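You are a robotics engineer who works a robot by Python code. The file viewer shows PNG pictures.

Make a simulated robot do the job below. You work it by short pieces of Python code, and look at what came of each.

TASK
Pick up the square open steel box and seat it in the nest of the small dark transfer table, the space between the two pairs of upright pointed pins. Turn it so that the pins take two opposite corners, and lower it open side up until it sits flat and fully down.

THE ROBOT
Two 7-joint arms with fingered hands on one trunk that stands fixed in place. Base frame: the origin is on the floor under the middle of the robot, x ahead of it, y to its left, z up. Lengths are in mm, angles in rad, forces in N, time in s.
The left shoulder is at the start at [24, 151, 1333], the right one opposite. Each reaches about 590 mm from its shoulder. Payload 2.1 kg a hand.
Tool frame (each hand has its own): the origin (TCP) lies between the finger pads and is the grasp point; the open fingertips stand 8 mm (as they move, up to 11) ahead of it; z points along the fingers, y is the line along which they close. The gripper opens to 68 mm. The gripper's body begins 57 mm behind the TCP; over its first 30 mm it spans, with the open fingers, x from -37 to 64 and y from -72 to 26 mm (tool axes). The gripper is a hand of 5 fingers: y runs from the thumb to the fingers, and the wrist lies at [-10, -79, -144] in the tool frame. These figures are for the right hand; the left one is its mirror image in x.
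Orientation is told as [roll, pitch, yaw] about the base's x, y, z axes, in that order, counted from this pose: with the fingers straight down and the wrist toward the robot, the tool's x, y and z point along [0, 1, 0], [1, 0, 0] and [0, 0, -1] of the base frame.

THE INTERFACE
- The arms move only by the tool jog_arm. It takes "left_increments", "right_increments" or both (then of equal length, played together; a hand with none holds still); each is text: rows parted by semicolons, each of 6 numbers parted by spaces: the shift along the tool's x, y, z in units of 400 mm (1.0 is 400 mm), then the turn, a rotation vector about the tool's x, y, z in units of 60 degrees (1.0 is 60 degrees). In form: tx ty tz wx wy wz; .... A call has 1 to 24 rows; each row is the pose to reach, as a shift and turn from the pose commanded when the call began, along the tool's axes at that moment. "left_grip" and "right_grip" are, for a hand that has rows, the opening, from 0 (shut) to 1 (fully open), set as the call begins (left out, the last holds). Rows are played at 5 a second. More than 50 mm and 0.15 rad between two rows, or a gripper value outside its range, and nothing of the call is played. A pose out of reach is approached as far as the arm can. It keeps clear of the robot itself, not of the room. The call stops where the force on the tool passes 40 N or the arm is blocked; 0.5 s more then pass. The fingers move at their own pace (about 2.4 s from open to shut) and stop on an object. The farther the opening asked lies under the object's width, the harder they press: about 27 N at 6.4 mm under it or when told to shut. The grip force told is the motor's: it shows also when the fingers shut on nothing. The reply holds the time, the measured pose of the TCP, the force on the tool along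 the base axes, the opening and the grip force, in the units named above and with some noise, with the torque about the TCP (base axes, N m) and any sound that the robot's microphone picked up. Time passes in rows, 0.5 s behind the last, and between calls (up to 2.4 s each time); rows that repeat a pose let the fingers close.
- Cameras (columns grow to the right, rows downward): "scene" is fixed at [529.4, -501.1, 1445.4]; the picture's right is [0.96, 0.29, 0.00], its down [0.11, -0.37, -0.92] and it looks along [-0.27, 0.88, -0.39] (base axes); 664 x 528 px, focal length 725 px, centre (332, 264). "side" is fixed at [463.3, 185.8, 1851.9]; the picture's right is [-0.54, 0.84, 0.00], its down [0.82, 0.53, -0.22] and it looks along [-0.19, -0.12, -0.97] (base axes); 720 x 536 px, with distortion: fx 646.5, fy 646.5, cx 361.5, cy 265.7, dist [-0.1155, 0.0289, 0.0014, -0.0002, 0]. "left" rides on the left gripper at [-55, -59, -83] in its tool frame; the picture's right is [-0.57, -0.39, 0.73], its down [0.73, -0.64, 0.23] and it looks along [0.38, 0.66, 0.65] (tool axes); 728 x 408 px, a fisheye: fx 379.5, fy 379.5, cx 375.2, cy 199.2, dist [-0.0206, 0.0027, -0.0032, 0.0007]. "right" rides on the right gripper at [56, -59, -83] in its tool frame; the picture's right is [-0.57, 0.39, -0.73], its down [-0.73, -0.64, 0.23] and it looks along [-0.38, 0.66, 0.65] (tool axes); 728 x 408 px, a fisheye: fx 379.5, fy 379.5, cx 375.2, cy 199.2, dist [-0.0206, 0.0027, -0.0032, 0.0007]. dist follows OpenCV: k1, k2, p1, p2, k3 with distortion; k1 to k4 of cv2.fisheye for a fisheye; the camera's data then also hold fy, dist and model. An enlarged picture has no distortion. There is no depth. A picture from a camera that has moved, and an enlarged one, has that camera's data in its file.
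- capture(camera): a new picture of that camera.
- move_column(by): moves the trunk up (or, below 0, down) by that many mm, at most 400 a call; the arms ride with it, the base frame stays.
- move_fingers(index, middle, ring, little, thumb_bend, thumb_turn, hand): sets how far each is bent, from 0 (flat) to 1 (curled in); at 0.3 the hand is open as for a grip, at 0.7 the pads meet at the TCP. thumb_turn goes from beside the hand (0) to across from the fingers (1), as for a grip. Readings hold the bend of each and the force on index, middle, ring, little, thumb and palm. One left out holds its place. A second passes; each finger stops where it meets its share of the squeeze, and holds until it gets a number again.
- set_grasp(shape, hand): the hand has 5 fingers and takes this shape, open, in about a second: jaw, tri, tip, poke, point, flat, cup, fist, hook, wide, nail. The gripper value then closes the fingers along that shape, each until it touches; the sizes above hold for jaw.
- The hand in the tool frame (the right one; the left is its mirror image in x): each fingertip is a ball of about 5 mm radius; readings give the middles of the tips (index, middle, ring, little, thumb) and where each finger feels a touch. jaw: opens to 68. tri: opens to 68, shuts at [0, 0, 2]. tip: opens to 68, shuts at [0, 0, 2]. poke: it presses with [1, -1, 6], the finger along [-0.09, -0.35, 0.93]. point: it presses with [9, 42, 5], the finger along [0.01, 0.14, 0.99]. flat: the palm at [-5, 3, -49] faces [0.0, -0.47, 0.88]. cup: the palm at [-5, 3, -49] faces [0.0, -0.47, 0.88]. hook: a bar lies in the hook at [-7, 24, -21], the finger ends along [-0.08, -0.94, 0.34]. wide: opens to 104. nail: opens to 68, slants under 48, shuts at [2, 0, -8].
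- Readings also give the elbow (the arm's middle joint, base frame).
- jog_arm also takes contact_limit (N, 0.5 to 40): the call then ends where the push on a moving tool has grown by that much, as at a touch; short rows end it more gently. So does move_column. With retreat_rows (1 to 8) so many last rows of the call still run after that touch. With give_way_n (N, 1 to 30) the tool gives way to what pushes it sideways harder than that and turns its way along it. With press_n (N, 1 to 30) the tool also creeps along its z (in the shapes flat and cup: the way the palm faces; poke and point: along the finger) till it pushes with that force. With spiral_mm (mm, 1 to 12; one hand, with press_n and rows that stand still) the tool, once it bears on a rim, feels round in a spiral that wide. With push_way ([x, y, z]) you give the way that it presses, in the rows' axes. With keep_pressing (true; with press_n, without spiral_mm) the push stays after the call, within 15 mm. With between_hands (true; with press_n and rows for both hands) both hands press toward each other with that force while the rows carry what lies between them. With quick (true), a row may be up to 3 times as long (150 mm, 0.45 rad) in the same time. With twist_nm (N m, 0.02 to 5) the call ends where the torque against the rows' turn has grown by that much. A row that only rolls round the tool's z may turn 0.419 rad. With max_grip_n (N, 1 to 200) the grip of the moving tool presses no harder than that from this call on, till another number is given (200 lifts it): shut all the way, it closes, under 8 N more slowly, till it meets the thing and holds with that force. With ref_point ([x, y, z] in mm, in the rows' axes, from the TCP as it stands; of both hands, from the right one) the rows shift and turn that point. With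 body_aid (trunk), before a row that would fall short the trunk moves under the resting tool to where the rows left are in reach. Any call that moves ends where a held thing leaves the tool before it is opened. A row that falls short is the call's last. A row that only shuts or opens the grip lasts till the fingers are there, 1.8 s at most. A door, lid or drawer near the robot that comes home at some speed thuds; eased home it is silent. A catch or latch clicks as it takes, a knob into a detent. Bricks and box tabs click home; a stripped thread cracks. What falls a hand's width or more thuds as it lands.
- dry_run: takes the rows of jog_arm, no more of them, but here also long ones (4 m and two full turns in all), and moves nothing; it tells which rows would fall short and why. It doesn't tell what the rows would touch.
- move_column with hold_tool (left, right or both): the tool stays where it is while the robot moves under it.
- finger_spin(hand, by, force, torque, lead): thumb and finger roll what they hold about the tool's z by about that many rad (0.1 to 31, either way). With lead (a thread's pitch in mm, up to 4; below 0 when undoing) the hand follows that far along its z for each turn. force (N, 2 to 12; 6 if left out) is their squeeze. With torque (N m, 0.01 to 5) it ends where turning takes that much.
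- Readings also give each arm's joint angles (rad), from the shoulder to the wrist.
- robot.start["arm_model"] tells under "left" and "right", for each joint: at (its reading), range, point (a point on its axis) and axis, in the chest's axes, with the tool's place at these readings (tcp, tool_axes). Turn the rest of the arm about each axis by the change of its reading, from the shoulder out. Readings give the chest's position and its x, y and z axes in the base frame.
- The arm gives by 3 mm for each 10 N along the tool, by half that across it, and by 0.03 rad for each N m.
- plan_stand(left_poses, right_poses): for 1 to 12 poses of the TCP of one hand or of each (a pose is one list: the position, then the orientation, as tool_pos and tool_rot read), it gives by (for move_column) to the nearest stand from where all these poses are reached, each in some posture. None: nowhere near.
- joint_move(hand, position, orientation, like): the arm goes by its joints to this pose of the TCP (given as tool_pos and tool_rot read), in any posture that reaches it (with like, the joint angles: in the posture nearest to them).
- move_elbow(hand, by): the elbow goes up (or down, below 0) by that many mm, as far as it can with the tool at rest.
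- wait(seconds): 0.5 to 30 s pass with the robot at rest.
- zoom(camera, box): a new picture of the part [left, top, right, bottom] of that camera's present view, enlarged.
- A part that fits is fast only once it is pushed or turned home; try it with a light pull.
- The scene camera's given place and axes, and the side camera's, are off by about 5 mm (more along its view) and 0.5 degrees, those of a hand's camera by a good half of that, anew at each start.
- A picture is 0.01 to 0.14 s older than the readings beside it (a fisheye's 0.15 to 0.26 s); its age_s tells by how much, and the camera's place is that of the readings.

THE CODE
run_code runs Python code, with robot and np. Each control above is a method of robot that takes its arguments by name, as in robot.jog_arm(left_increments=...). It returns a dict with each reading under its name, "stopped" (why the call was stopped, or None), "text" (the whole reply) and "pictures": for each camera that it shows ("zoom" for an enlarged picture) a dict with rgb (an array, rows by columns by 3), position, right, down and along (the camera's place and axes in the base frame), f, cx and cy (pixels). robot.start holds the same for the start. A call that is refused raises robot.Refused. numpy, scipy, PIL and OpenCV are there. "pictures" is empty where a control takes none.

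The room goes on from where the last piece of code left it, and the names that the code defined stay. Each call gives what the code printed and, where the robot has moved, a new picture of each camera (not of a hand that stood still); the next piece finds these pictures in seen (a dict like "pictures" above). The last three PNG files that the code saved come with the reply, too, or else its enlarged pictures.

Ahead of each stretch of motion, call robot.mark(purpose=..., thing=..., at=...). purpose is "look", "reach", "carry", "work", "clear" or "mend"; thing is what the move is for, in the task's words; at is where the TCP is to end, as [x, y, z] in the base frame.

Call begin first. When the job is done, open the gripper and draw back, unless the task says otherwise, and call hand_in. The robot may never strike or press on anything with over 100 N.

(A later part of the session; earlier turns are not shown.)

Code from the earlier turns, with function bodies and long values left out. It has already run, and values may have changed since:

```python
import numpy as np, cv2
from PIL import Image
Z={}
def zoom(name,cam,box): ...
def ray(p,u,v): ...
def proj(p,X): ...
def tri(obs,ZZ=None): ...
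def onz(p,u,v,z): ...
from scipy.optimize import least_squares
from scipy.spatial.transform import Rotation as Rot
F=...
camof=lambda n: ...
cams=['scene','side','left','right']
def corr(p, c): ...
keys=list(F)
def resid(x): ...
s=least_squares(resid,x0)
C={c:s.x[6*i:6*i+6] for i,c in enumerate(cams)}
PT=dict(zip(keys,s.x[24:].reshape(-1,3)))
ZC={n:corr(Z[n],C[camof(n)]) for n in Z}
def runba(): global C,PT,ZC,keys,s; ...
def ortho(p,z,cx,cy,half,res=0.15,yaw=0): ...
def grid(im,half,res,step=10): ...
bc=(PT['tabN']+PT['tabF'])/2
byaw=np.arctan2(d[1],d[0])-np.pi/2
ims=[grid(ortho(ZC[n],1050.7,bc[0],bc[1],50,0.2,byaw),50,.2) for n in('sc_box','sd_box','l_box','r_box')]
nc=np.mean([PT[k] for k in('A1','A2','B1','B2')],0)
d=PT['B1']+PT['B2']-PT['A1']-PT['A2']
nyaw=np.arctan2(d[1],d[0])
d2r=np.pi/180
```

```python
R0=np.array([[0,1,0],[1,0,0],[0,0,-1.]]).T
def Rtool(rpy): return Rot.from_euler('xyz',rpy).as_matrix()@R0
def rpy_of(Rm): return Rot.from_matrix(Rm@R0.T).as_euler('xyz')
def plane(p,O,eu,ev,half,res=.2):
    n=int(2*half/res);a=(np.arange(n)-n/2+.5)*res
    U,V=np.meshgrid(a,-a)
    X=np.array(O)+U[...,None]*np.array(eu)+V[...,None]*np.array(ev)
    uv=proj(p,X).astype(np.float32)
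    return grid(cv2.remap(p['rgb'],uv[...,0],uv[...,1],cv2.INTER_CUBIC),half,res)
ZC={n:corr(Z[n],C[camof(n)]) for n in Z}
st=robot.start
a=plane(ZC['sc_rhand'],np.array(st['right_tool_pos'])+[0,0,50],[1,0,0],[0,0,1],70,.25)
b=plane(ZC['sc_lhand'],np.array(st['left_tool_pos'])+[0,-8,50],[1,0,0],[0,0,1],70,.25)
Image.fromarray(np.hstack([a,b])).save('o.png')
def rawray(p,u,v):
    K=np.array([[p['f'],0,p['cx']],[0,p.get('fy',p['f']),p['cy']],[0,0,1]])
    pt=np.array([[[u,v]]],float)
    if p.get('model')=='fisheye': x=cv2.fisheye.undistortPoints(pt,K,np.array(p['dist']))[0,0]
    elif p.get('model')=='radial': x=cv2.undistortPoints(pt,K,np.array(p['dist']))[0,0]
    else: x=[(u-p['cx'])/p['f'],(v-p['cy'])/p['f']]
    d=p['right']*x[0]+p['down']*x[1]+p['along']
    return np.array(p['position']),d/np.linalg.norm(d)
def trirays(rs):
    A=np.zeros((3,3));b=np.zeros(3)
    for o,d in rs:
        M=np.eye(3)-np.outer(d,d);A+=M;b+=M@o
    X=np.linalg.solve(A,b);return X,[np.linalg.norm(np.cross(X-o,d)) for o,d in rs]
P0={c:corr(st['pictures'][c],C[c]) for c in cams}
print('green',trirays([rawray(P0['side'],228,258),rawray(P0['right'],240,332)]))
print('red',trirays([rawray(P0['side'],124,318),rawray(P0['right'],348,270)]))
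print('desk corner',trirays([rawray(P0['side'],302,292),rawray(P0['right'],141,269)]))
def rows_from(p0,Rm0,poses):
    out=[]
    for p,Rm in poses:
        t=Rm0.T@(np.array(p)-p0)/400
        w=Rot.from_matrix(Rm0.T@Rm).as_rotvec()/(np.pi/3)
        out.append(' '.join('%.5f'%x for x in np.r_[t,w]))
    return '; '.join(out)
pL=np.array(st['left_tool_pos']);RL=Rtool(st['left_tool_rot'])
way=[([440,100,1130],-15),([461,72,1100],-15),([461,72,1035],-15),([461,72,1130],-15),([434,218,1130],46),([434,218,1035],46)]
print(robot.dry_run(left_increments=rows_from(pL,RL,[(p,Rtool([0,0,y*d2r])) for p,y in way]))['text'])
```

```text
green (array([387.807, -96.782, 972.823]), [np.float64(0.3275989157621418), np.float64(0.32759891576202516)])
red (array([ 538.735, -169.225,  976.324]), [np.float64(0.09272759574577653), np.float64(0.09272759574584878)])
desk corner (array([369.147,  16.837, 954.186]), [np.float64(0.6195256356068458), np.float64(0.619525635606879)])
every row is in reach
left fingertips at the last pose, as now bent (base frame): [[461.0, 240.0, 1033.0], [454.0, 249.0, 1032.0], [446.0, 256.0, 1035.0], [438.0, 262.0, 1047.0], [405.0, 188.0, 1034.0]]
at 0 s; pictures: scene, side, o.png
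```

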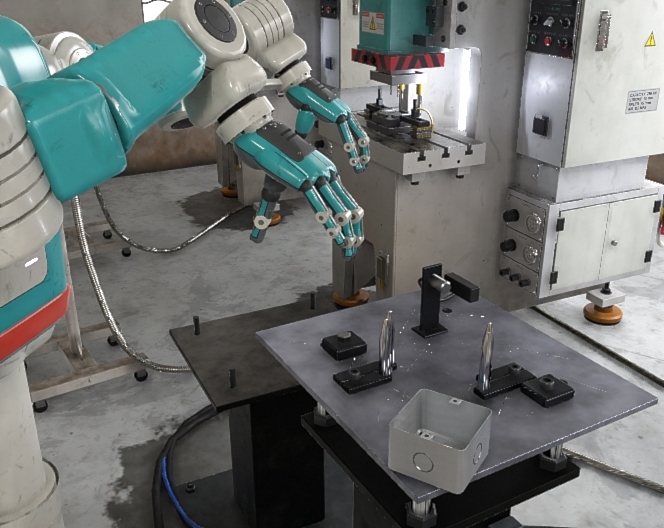

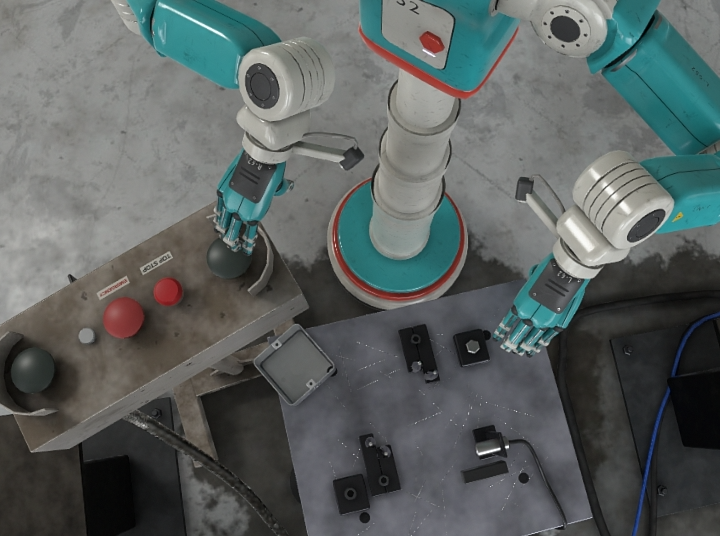

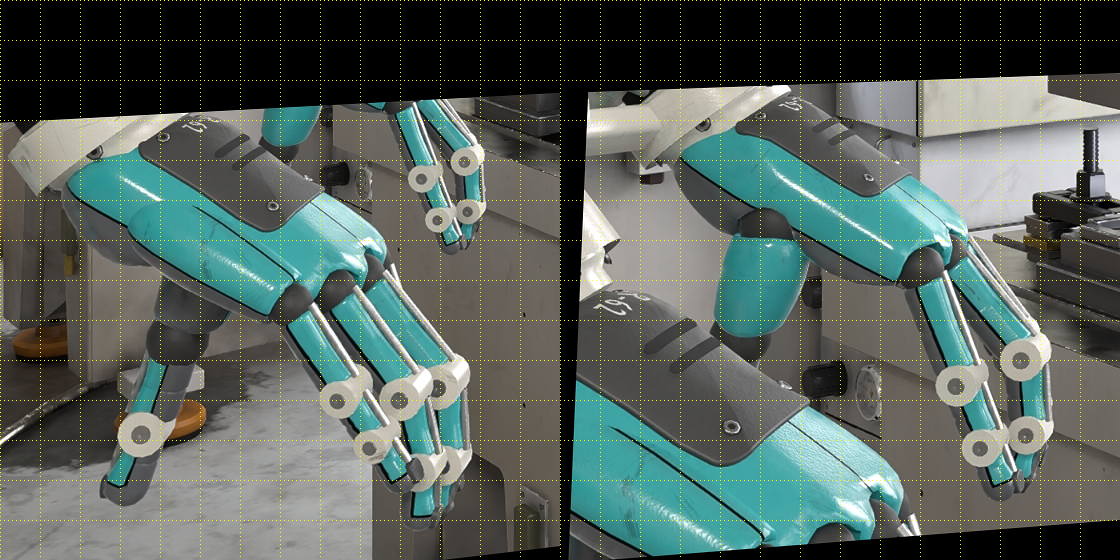

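```python
def show(r,extra=()):
    for k in ('stopped','t','left_tool_pos','left_tool_rot','left_contact_force','left_moment','left_opening','left_grasp_force','left_bend','left_finger forces','left_fingertips','left_joint angles','left_elbow','right_tool_pos','chest position')+tuple(extra):
        print(k,r.get(k))
    for k in r:
        if k not in st and k not in('text','pictures'): print('*',k,r[k])
def bez(P,t):
    P=[np.array(p,float) for p in P]
    while len(P)>1: P=[a+(b-a)*t for a,b in zip(P[:-1],P[1:])]
    return P[0]
def ease(t): return t*t*(3-2*t)
def arc_samples(P,n):
    ts=np.linspace(0,1,400);pts=np.array([bez(P,t) for t in ts])
    L=np.r_[0,np.cumsum(np.linalg.norm(np.diff(pts,axis=0),axis=1))]
    f=ease(np.arange(1,n+1)/n)
    return [bez(P,np.interp(x*L[-1],L,ts)) for x in f],f
Rg=Rtool([0,0,byaw])
pg=np.array([bc[0],bc[1],1075.])-4*Rg[:,0]
pts,f=arc_samples([pL,[380,165,1215],[pg[0],pg[1],1160],pg],13)
poses=[(p,Rtool([0,0,byaw*min(1,x/0.85)])) for p,x in zip(pts,f)]
rows=rows_from(pL,RL,poses)
print(np.array(pts))
print(robot.dry_run(left_increments=rows)['text'])
robot.mark(purpose='reach',thing='square open steel box',at=[float(pg[0]),float(pg[1]),1036.])
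r=robot.set_grasp(shape='wide',hand='left');show(r)
r=robot.jog_arm(left_increments=rows,left_grip=1.0);show(r)
cmd_p,cmd_R=poses[-1]
```

```text
[[ 296.309  255.206 1233.097]
 [ 306.316  244.377 1230.642]
 [ 321.447  227.914 1226.268]
 [ 340.385  207.166 1219.576]
 [ 361.778  183.552 1210.15 ]
 [ 384.228  158.586 1197.62 ]
 [ 406.254  133.915 1181.71 ]
 [ 426.245  111.371 1162.349]
 [ 442.462   92.972 1140.   ]
 [ 453.352   80.552 1116.399]
 [ 458.626   74.513 1095.133]
 [ 460.069   72.856 1080.366]
 [ 460.176   72.732 1075.   ]]
every row is in reach
left fingertips at the last pose, as now bent (base frame): [[494.0, 57.0, 1073.0], [498.0, 67.0, 1072.0], [500.0, 78.0, 1075.0], [501.0, 88.0, 1087.0], [420.0, 80.0, 1074.0]]
stopped None
t 0.9
left_tool_pos [292.7, 259.2, 1234.0]
left_tool_rot [-0.001, 0.001, 0.001]
left_contact_force [0.6, -0.6, 0.0]
left_moment [-0.03, 0.01, -0.01]
left_opening 95.4
left_grasp_force 0.0
left_bend [0.11, 0.15, 0.13, 0.01, 0.0, 1.0]
left_finger forces [0.0, 0.0, 0.0, 0.0, 0.0, 0.1]
left_fingertips [[-3.0, 54.9, -7.0], [6.5, 54.9, -7.1], [18.1, 55.2, -9.8], [29.3, 49.7, -22.4], [-0.2, -56.7, -9.9]]
left_joint angles [0.199, 1.297, 0.222, 2.279, 1.216, -1.539, 0.621]
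left_elbow [58.3, 363.4, 1282.9]
right_tool_pos [356.3, -2.2, 1245.2]
chest position [8.4, 2.1, 1332.5]
stopped None
t 4.7
left_tool_pos [456.9, 67.9, 1074.0]
left_tool_rot [-0.001, 0.001, -0.257]
left_contact_force [-0.5, 0.2, -0.6]
left_moment [0.0, -0.03, 0.01]
left_opening 95.8
left_grasp_force 0.0
left_bend [0.09, 0.14, 0.1, 0.0, 0.0, 1.0]
left_finger forces [0.1, 0.1, 0.0, 0.1, 0.1, 0.0]
left_fingertips [[-4.2, 56.7, -8.8], [6.8, 56.8, -10.0], [18.4, 57.0, -12.0], [30.5, 51.4, -26.0], [-0.2, -56.7, -9.9]]
left_joint angles [0.906, 0.304, -0.84, 1.211, 0.559, -1.105, 0.384]
left_elbow [201.8, 197.7, 1210.9]
right_tool_pos [357.3, -3.4, 1245.5]
chest position [10.2, 0.7, 1332.5]
* left joints allow a turn about the tool's z of [0.873, -0.698]
at 5 s; pictures: scene, left, side
```

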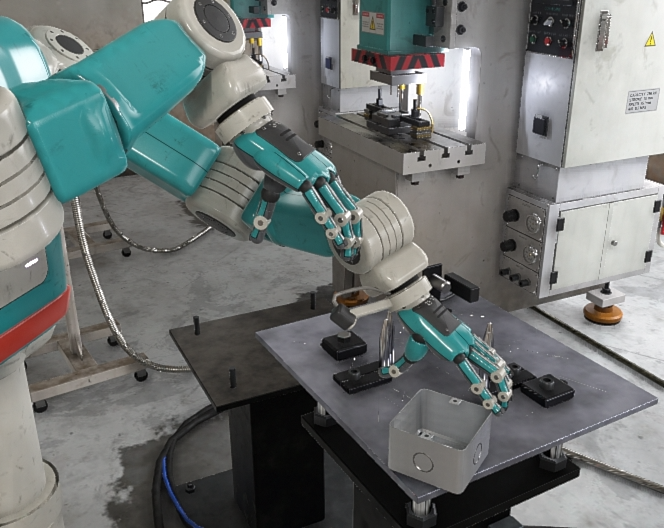

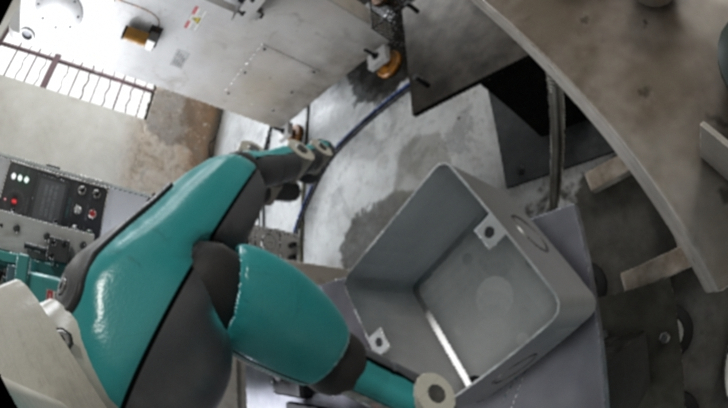

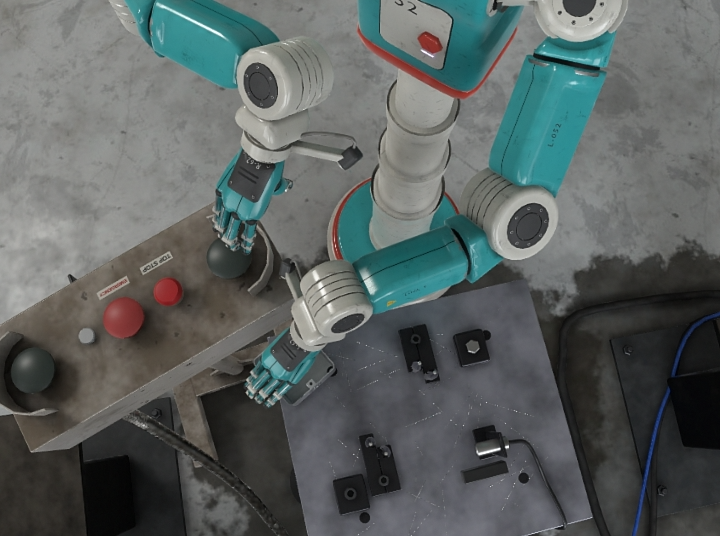

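```python
print(r['text'])
r2=robot.capture(camera='left');print(r2['text'])
zoom('l_b2','left',[330,150,610,408])
zoom('sc_b2','scene',[360,310,540,500])
zoom('r_b2','right',[90,40,290,230])
```

```text
t: 4.7
left_tool_pos: [456.9, 67.9, 1074.0]
left_tool_rot: [-0.001, 0.001, -0.257]
left_contact_force: [-0.5, 0.2, -0.6]
left_moment: [0.0, -0.03, 0.01]
left_opening: 95.8
left_grasp_force: 0.0
left_shape: wide
left_bend: [0.09, 0.14, 0.1, 0.0, 0.0, 1.0]
left_finger forces: [0.1, 0.1, 0.0, 0.1, 0.1, 0.0]
left_fingertips: [[-4.2, 56.7, -8.8], [6.8, 56.8, -10.0], [18.4, 57.0, -12.0], [30.5, 51.4, -26.0], [-0.2, -56.7, -9.9]]
left_joint angles: [0.906, 0.304, -0.84, 1.211, 0.559, -1.105, 0.384]
left_elbow: [201.8, 197.7, 1210.9]
right_tool_pos: [357.3, -3.4, 1245.5]
right_tool_rot: [-0.002, 0.002, 0.001]
right_contact_force: [0.4, 0.3, 0.4]
right_moment: [0.04, 0.05, 0.03]
right_opening: 67.7
right_grasp_force: 0.0
right_shape: jaw
right_bend: [0.3, 0.3, 0.3, 0.3, 0.3, 0.97]
right_finger forces: [0.0, 0.0, 0.0, 0.1, 0.0, 0.1]
right_fingertips: [[4.3, 38.1, 1.8], [-7.2, 39.1, 3.0], [-18.4, 38.6, 0.9], [-27.8, 37.6, -11.8], [-0.2, -38.7, 0.9]]
right_joint angles: [1.607, 0.372, -1.33, 1.885, -2.133, 1.726, -1.749]
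right_elbow: [236.4, -208.1, 1345.7]
left joints allow a turn about the tool's z of: [0.873, -0.698]
trunk travel left (down, up): [-572.0, 332.0]
chest position: [10.2, 0.7, 1332.5]
chest axes: [[0.9997, 0.0, -0.0229], [0.0, 1.0, -0.0002], [0.0229, 0.0002, 0.9997]]
taken
l_b2 {'position': array([ 387.3,   29.9, 1160.3]), 'right': array([-0.519, -0.448, -0.728]), 'down': array([-0.433,  0.872, -0.229]), 'along': array([ 0.737,  0.197, -0.646]), 'f': 752.3, 'cx': 101.0, 'cy': 142.2, 'age_s': 0.244, 'rgb': (728, 728, 3)}
sc_b2 {'position': array([ 529.4, -501.1, 1445.4]), 'right': array([0.957, 0.289, 0.   ]), 'down': array([ 0.112, -0.369, -0.922]), 'along': array([-0.267,  0.883, -0.386]), 'f': 2015.7, 'cx': 4.1, 'cy': -127.8, 'age_s': 0.077, 'rgb': (528, 664, 3)}
r_b2 {'position': array([ 297.3,   52.7, 1327.8]), 'right': array([ 0.391, -0.564,  0.727]), 'down': array([-0.64 , -0.734, -0.226]), 'along': array([ 0.662, -0.377, -0.648]), 'f': 893.8, 'cx': 932.7, 'cy': 578.1, 'age_s': 0.219, 'rgb': (728, 728, 3)}
at 7 s; pictures: l_b2.png, sc_b2.png, r_b2.png
```

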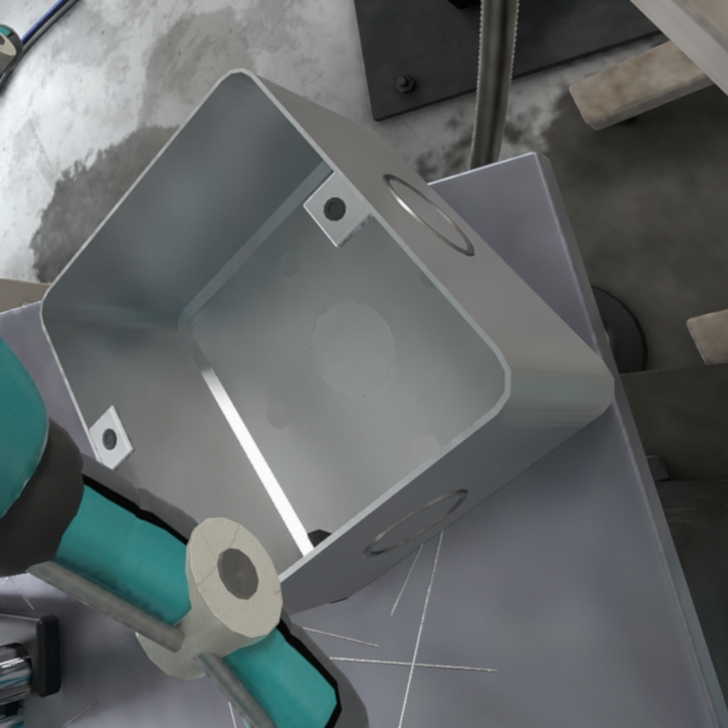

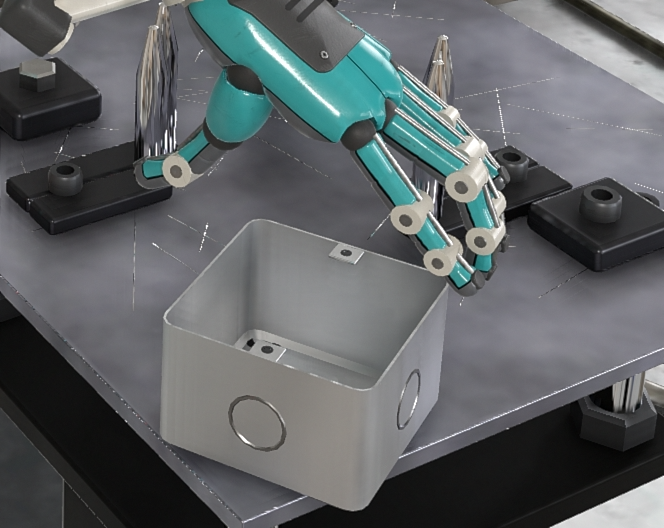

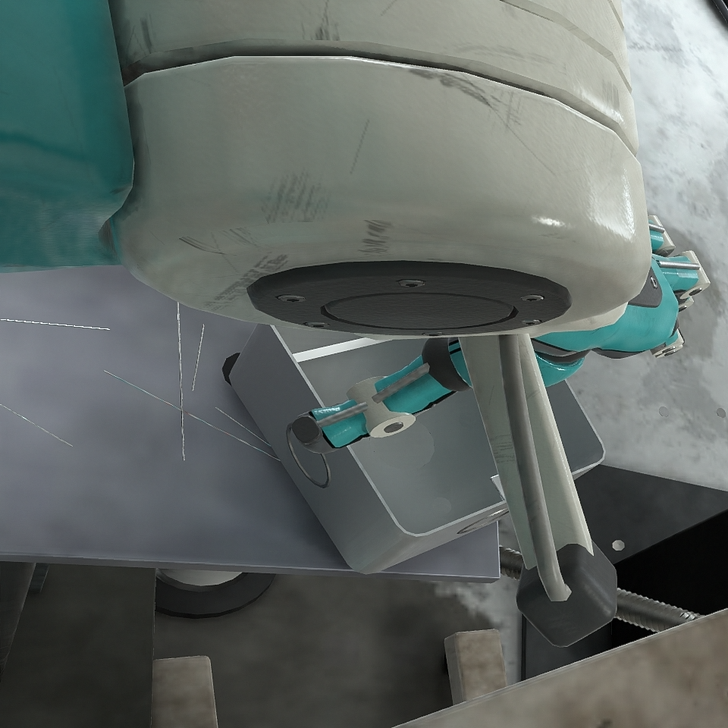

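```python
ZC={n:corr(Z[n],C[camof(n)]) for n in Z}
def camR(p):
    Rm=np.stack([p['right'],p['down'],p['along']],1);U,_,Vt=np.linalg.svd(Rm);return U@Vt
pl0=st['pictures']['left']
Rtc=RL.T@camR(pl0);ttc=RL.T@(pl0['position']-pL)
print(ttc)
def tcp_from_cam(p):
    Rm=camR(p)@Rtc.T;return p['position']-Rm@ttc,Rm
for p in(seen['left'],r2['pictures']['left'],Z['l_b2']):
    a,b=tcp_from_cam(p);print(a,rpy_of(b))
if 'left' in r['pictures']:
    a,b=tcp_from_cam(r['pictures']['left']);print('r',a,rpy_of(b))
for ZZ in(Z,ZC):
    a=onz(ZZ['l_b2'],334.5,208.5,1050.7);b=onz(ZZ['l_b2'],110,439,1050.7);print(a,b,np.linalg.norm(a-b),(a+b)/2, onz(ZZ['l_b2'],535,153,1000.9))
pc,Rc=tcp_from_cam(Z['l_b2'])
zoom('sc_h2','scene',[370,300,520,425]);ZC['sc_h2']=corr(Z['sc_h2'],C['scene'])
Image.fromarray(plane(ZC['sc_h2'],pc+[0,0,30],Rc[:,1],[0,0,1],70,.16)).save('o.png')
```

```text
[-56.825 -58.641 -83.885]
[ 458.152   70.117 1076.303] [ 0.     0.001 -0.255]
[ 458.384   70.114 1076.429] [ 0.001  0.    -0.256]
[ 458.384   70.114 1076.429] [ 0.001  0.    -0.256]
[ 453.365   46.376 1050.7  ] [ 469.674  108.592 1050.7  ] 64.3185547378393 [ 461.52    77.484 1050.7  ] [ 451.628   22.5   1000.9  ]
[ 453.527   44.561 1050.7  ] [ 470.113  107.181 1050.7  ] 64.77904127598656 [ 461.82    75.871 1050.7  ] [ 451.83    20.586 1000.9  ]
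sc_h2 {'position': array([ 529.4, -501.1, 1445.4]), 'right': array([0.957, 0.289, 0.   ]), 'down': array([ 0.112, -0.369, -0.922]), 'along': array([-0.267,  0.883, -0.386]), 'f': 3063.8, 'cx': -145.3, 'cy': -152.1, 'age_s': 0.075, 'rgb': (528, 664, 3)}
at 9 s; pictures: sc_h2.png, o.png
```

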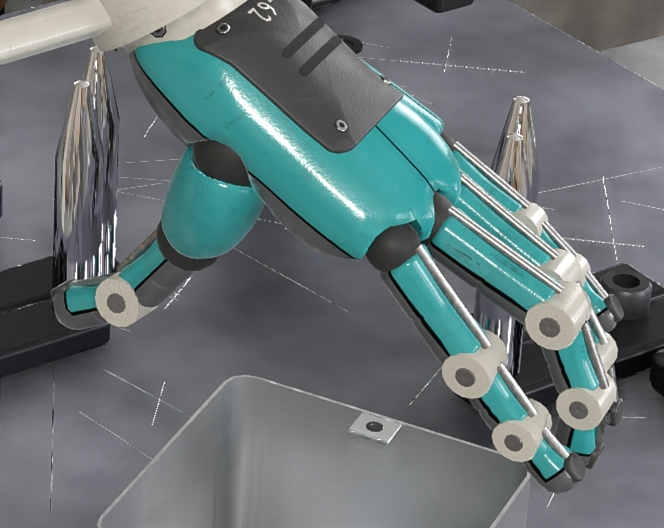

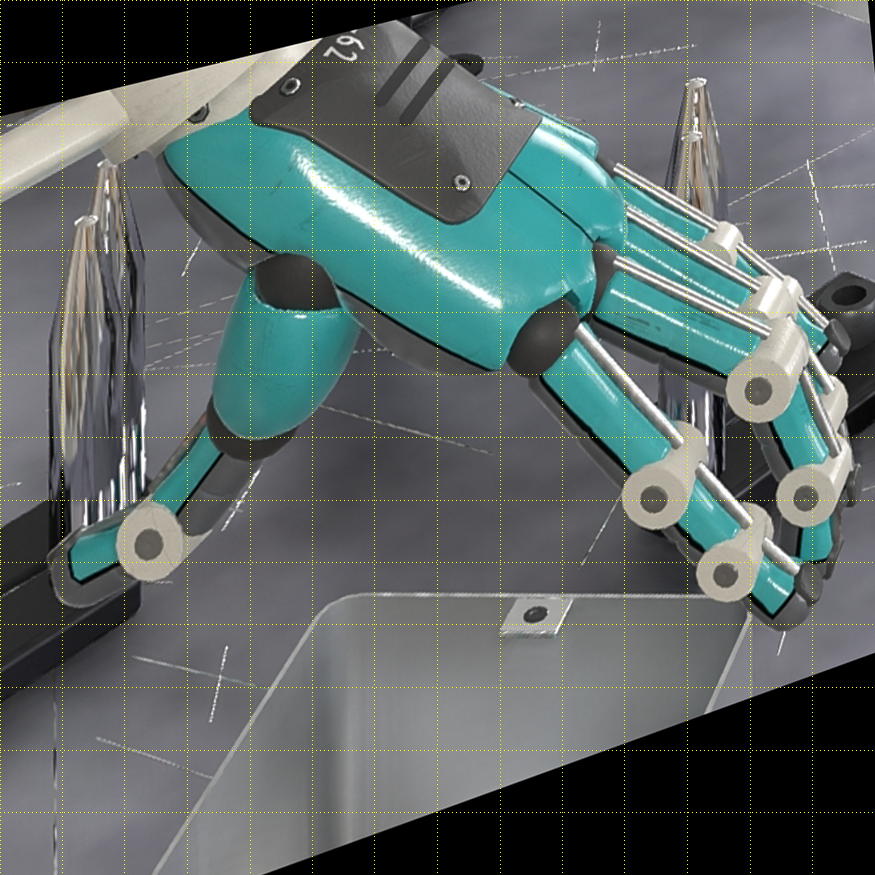

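```python
r=robot.move_fingers(hand='left',index=0.0,middle=0.14,ring=0.11,thumb_bend=0.25);show(r)
zoom('sc_h3','scene',[370,300,520,425]);ZC['sc_h3']=corr(Z['sc_h3'],C['scene'])
pc=np.array(r['left_tool_pos']);Rc=Rtool(r['left_tool_rot'])
Image.fromarray(plane(ZC['sc_h3'],pc+[0,0,30],Rc[:,1],[0,0,1],80,.18)).save('o.png')
```

```text
stopped None
t 12.3
left_tool_pos [457.1, 68.0, 1074.1]
left_tool_rot [0.001, 0.001, -0.257]
left_contact_force [0.1, -0.2, 0.2]
left_moment [0.0, -0.01, 0.04]
left_opening 89.9
left_grasp_force 0.0
left_bend [0.01, 0.14, 0.11, 0.0, 0.24, 1.0]
left_finger forces [0.0, 0.0, 0.1, 0.0, 0.0, 0.1]
left_fingertips [[-7.7, 61.9, -13.5], [6.9, 55.9, -1.9], [20.2, 56.3, -7.8], [30.5, 51.4, -26.0], [8.3, -41.1, -1.2]]
left_joint angles [0.906, 0.304, -0.84, 1.211, 0.559, -1.105, 0.382]
left_elbow [201.8, 197.7, 1210.9]
right_tool_pos [357.4, -3.4, 1245.5]
chest position [10.2, 0.7, 1332.5]
* left_mean force [-0.31, 0.18, -0.08]
* right_mean force [0.11, 0.1, -0.09]
sc_h3 {'position': array([ 529.4, -501.1, 1445.4]), 'right': array([0.957, 0.289, 0.   ]), 'down': array([ 0.112, -0.369, -0.922]), 'along': array([-0.267,  0.883, -0.386]), 'f': 3063.8, 'cx': -145.3, 'cy': -152.1, 'age_s': 0.034, 'rgb': (528, 664, 3)}
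at 12 s; pictures: scene, left, side, sc_h3.png, o.png
```

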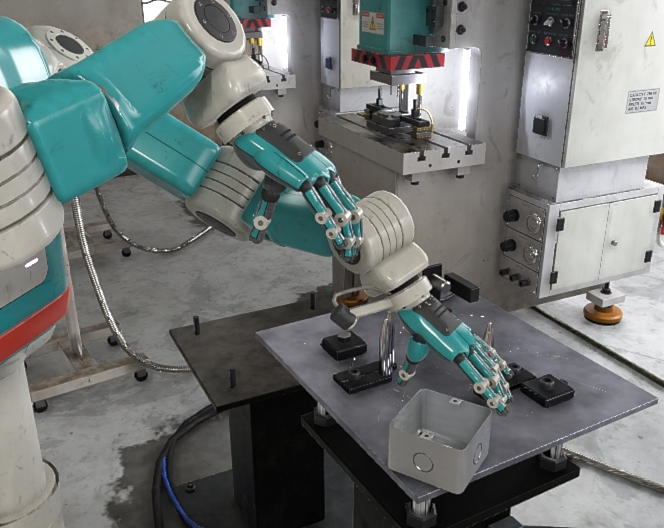

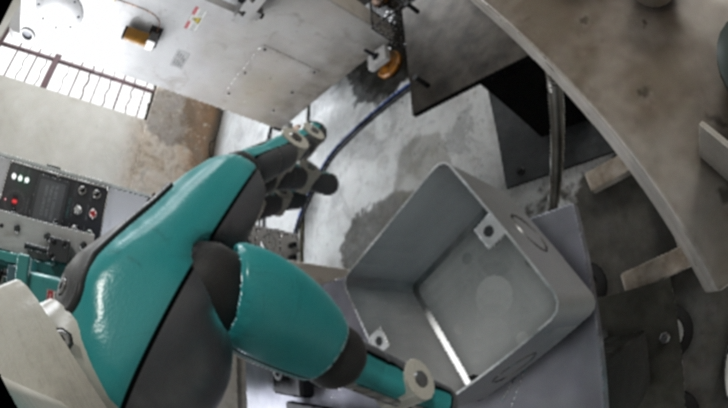

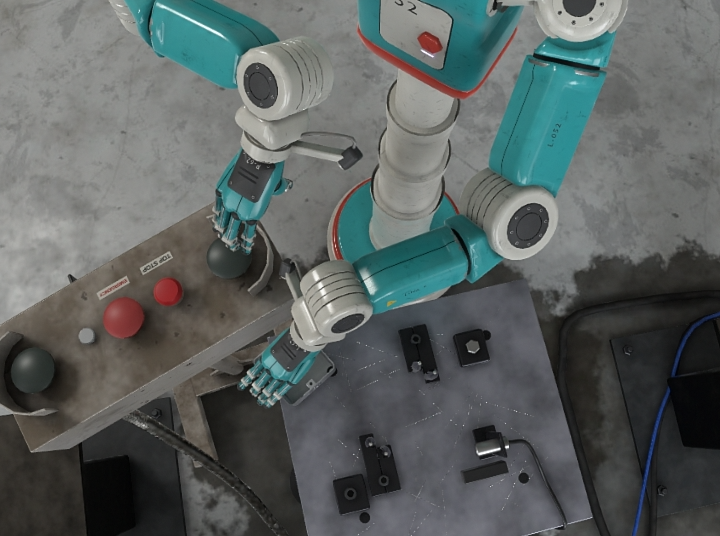

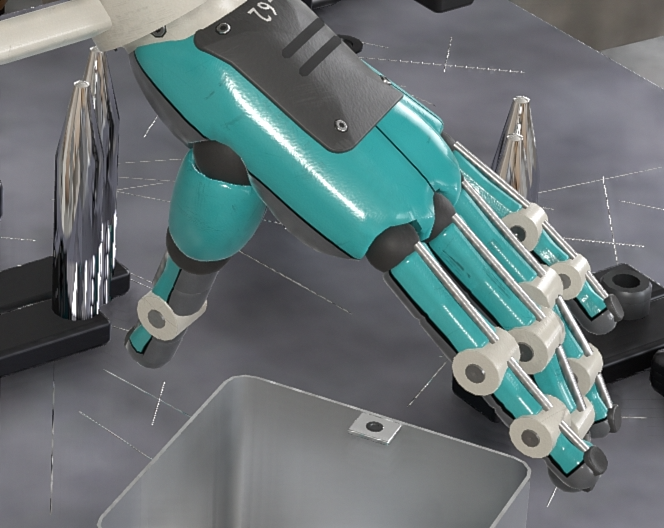

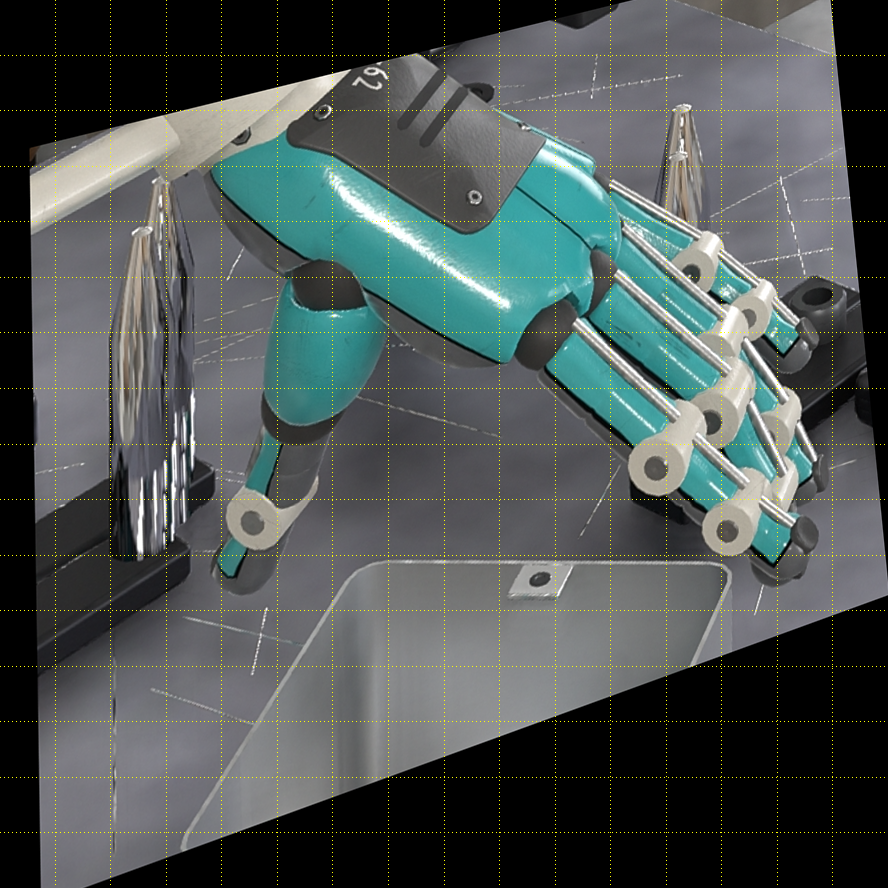

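```python
ttc=np.array([-55.,-59,-83])
def zq(name,cam,box):
    rr=robot.zoom(camera=cam,box=box);Z[name]=rr['pictures']['zoom'];ZC[name]=corr(Z[name],C[cam]);return ZC[name]
zq('l_t3','left',[240,100,370,230]);zq('r_t3','right',[120,110,220,210]);zq('sd_t3','side',[235,350,305,420])
pc,Rc=tcp_from_cam(Z['l_t3']);print(pc,rpy_of(Rc))
def overlay(p,pts,rad=5,col=(255,0,0),im=None):
    im=p['rgb'].copy() if im is None else im
    for X in pts:
        uv=proj(p,X);z=(X-p['position'])@p['along']
        cv2.circle(im,tuple(int(round(a*8)) for a in uv),int(rad*p['f']/z*8),col,1,cv2.LINE_AA,3)
    return im
tips=[pc+Rc@np.array(t) for t in r['left_fingertips']]
def mosaic(ims,h=600):
    ims=[cv2.resize(i,(int(i.shape[1]*h/i.shape[0]),h),interpolation=cv2.INTER_AREA) for i in ims]
    return np.hstack(ims)
Image.fromarray(mosaic([overlay(ZC[n],tips) for n in('sc_h3','l_t3')])).save('o.png')
Image.fromarray(mosaic([overlay(ZC[n],tips) for n in('r_t3','sd_t3')])).save('o2.png')
```

```text
[ 458.271   68.258 1077.313] [ 0.001  0.    -0.256]
at 12 s; pictures: o.png, o2.png
```

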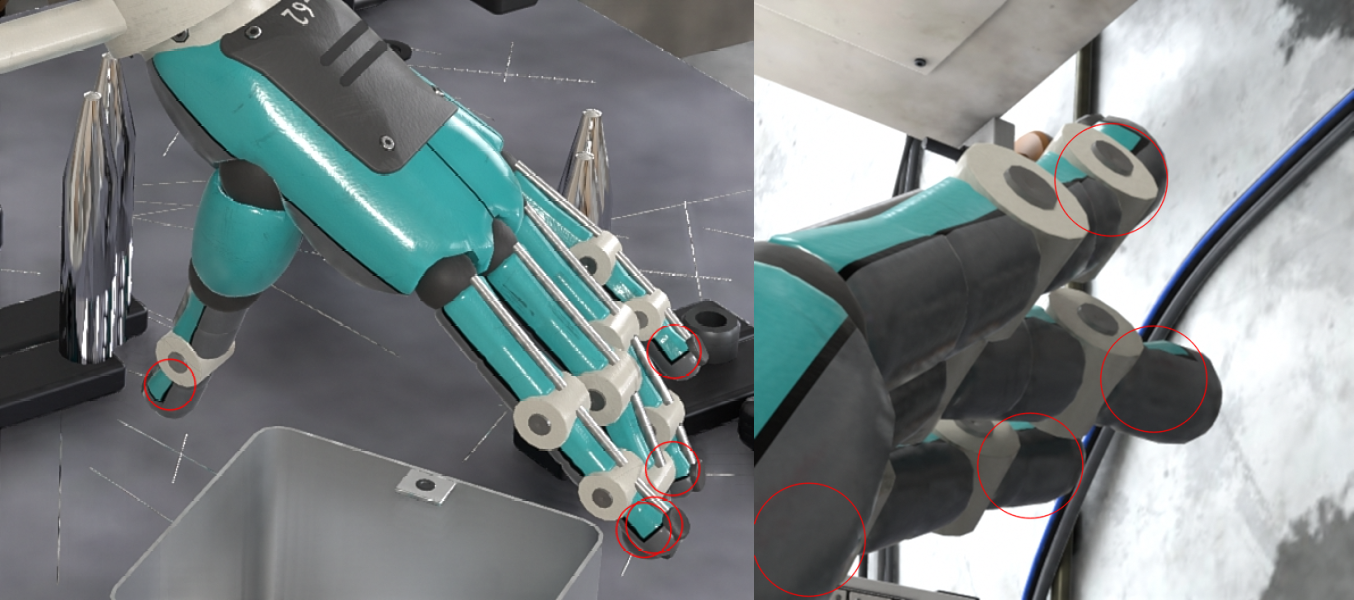

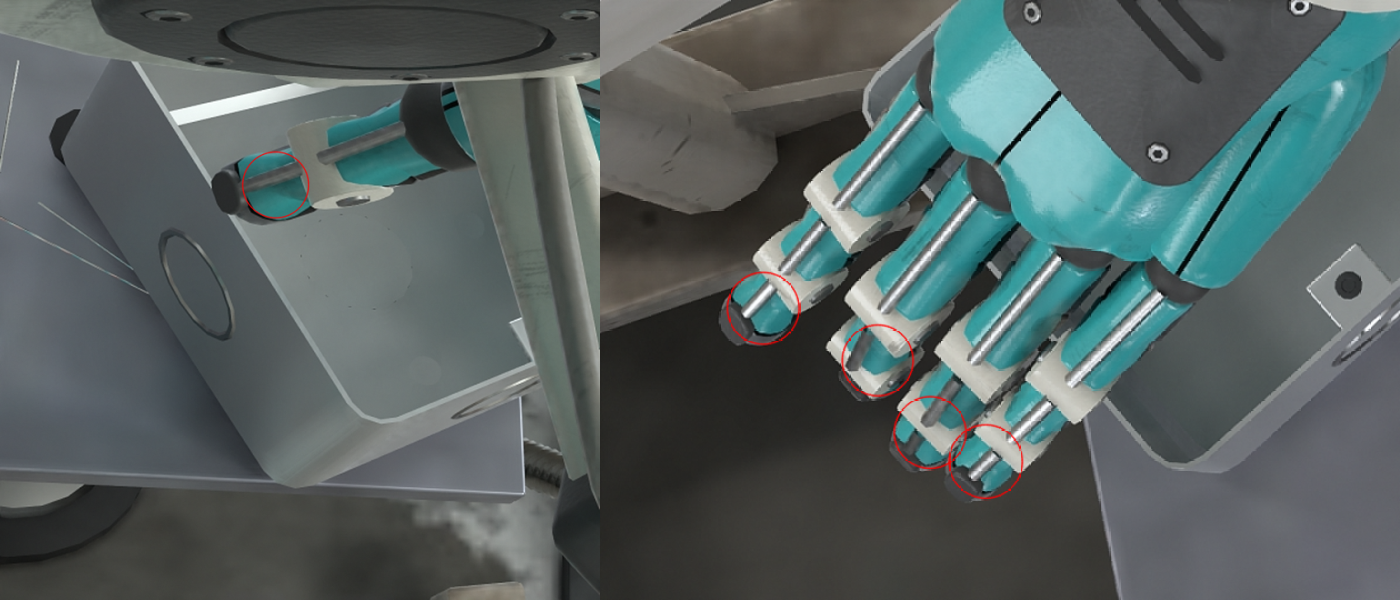

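```python
def go(poses,**kw):
    global cmd_p,cmd_R
    rr=robot.jog_arm(left_increments=rows_from(cmd_p,cmd_R,poses),**kw)
    cmd_p,cmd_R=np.array(poses[-1][0]),poses[-1][1]
    return rr
sh=np.array([-6.7,2.9,-38.])
steps=[(.3,.1),(.75,.27),(1,.47),(1,.68),(1,.87),(1,1)]
robot.mark(purpose='reach',thing='square open steel box',at=[450.5,71.,1036.])
r=go([(cmd_p+sh*[a,a,b],cmd_R) for a,b in steps],contact_limit=5,max_grip_n=14);show(r)
zq('sc_h4','scene',[370,350,520,500]);zq('l_h4','left',[250,110,560,408])
Image.fromarray(mosaic([Z['sc_h4']['rgb'],Z['l_h4']['rgb']],700)).save('o.png')
print(tcp_from_cam(Z['l_h4'])[0])
```

```text
stopped None
t 14.4
left_tool_pos [449.2, 73.8, 1036.9]
left_tool_rot [0.001, 0.002, -0.259]
left_contact_force [0.2, -0.1, 1.0]
left_moment [-0.01, -0.01, 0.04]
left_opening 93.0
left_grasp_force 0.0
left_bend [0.0, 0.14, 0.11, 0.0, 0.25, 1.0]
left_finger forces [0.1, 0.0, 0.0, 0.0, 0.7, 0.1]
left_fingertips [[-8.4, 65.2, -16.8], [6.9, 55.2, -2.7], [20.2, 56.3, -7.8], [30.5, 51.4, -26.0], [7.9, -41.0, -1.3]]
left_joint angles [0.831, 0.291, -0.853, 1.134, 0.522, -0.977, 0.37]
left_elbow [192.1, 195.5, 1193.2]
right_tool_pos [357.2, -3.4, 1245.6]
chest position [9.7, 0.7, 1332.5]
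* left_touch [None, None, None, None, [6.6, -30.6, -12.8]]
* left joints allow a turn about the tool's z of [0.698, -1.047]
[ 451.21    72.271 1036.967]
at 15 s; pictures: scene, left, side, o.png
```

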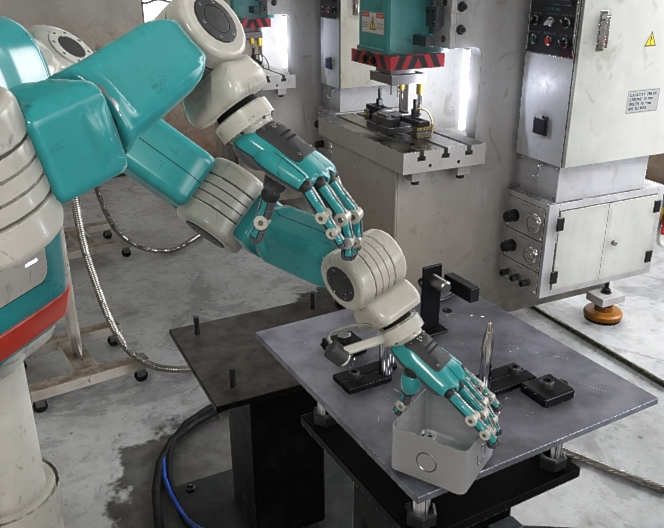

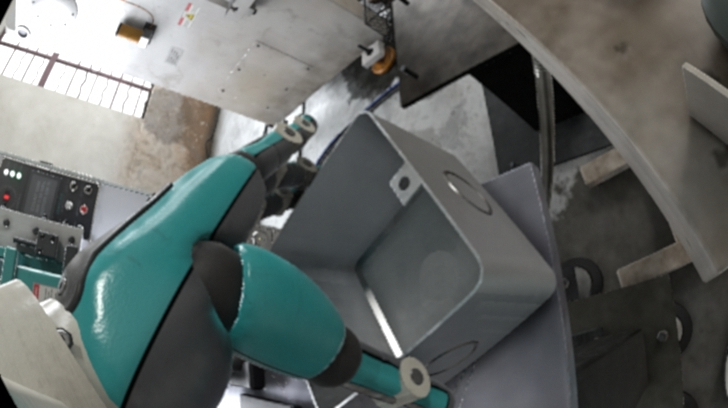

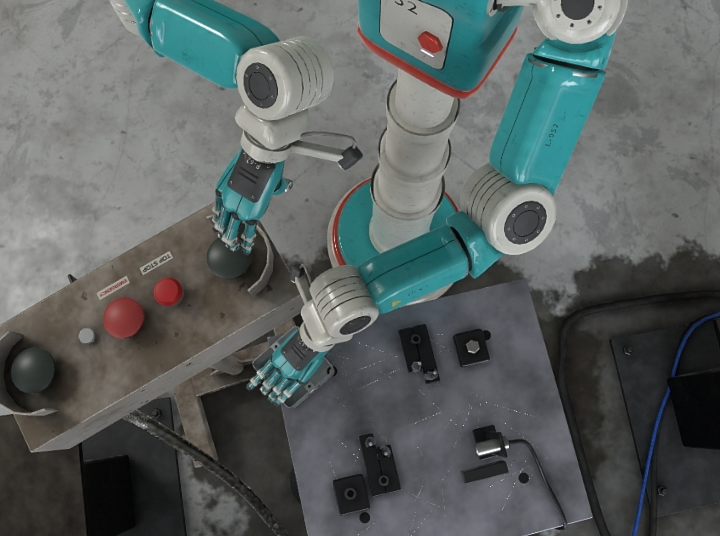

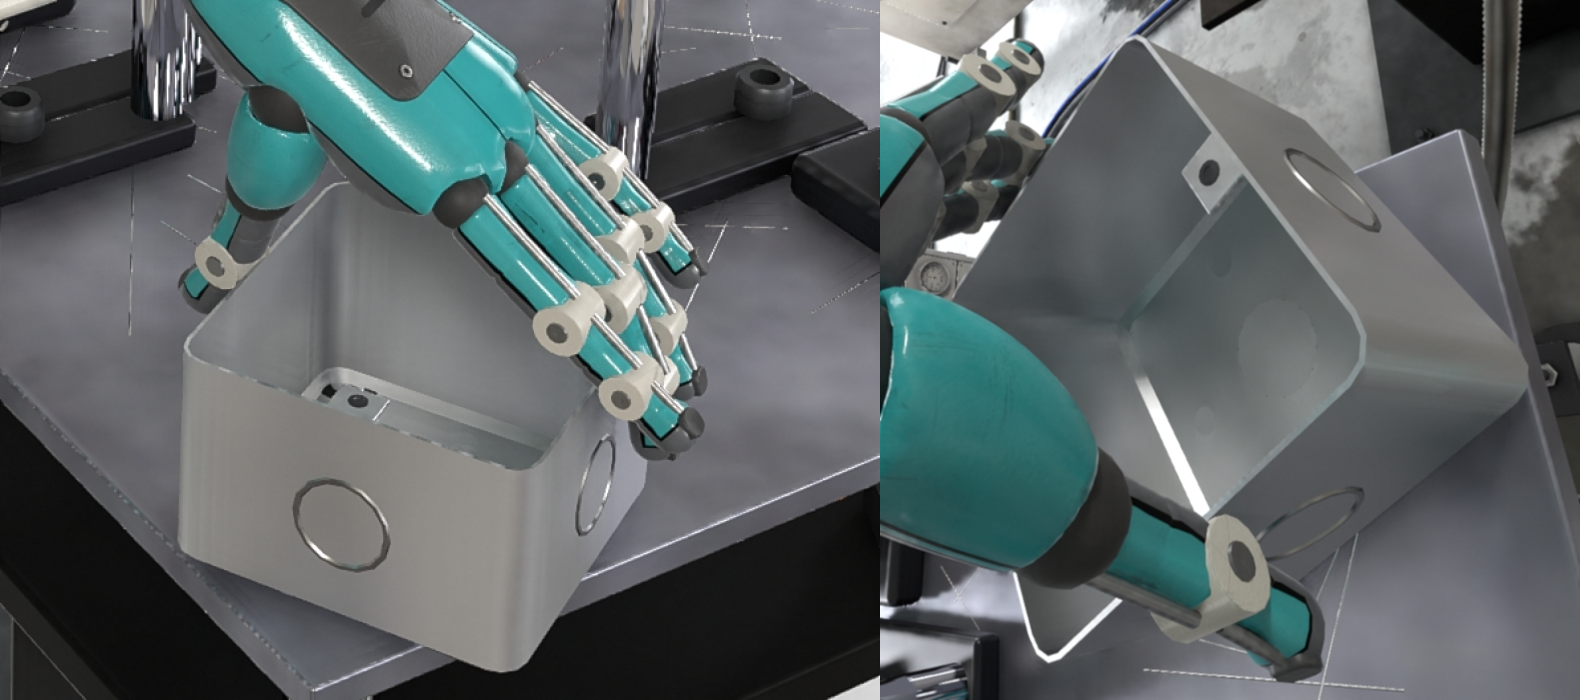

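```python
r=robot.move_fingers(hand='left',middle=0.32,ring=0.32,thumb_bend=0.36);show(r)
zq('sc_h5','scene',[370,350,520,500]);zq('l_h5','left',[250,110,560,408])
Image.fromarray(mosaic([Z['sc_h5']['rgb'],Z['l_h5']['rgb']],728)).save('o.png')
print(tcp_from_cam(Z['l_h5'])[0])
```

```text
stopped None
t 15.8
left_tool_pos [451.7, 73.1, 1039.1]
left_tool_rot [0.002, -0.004, -0.258]
left_contact_force [1.4, -0.6, 4.4]
left_moment [-0.01, -0.1, -0.01]
left_opening 95.6
left_grasp_force 6.3
left_bend [0.0, 0.27, 0.26, 0.0, 0.04, 1.0]
left_finger forces [0.1, 3.0, 3.9, 0.0, 5.3, 0.0]
left_fingertips [[-8.4, 65.2, -16.8], [7.3, 42.3, 3.6], [18.0, 42.6, -1.1], [30.5, 51.4, -26.0], [11.9, -42.9, -2.5]]
left_joint angles [0.834, 0.293, -0.852, 1.14, 0.522, -0.977, 0.37]
left_elbow [189.8, 196.2, 1196.3]
right_tool_pos [357.4, -3.8, 1245.4]
chest position [10.0, 0.3, 1332.5]
* left_mean force [0.93, -0.02, 2.64]
* left_touch [None, [6.9, 38.9, 2.8], [17.4, 38.4, -11.6], None, [8.4, -36.2, -12.2]]
* right_mean force [0.13, 0.1, 0.07]
[ 452.258   72.075 1038.507]
at 16 s; pictures: scene, left, side, o.png
```

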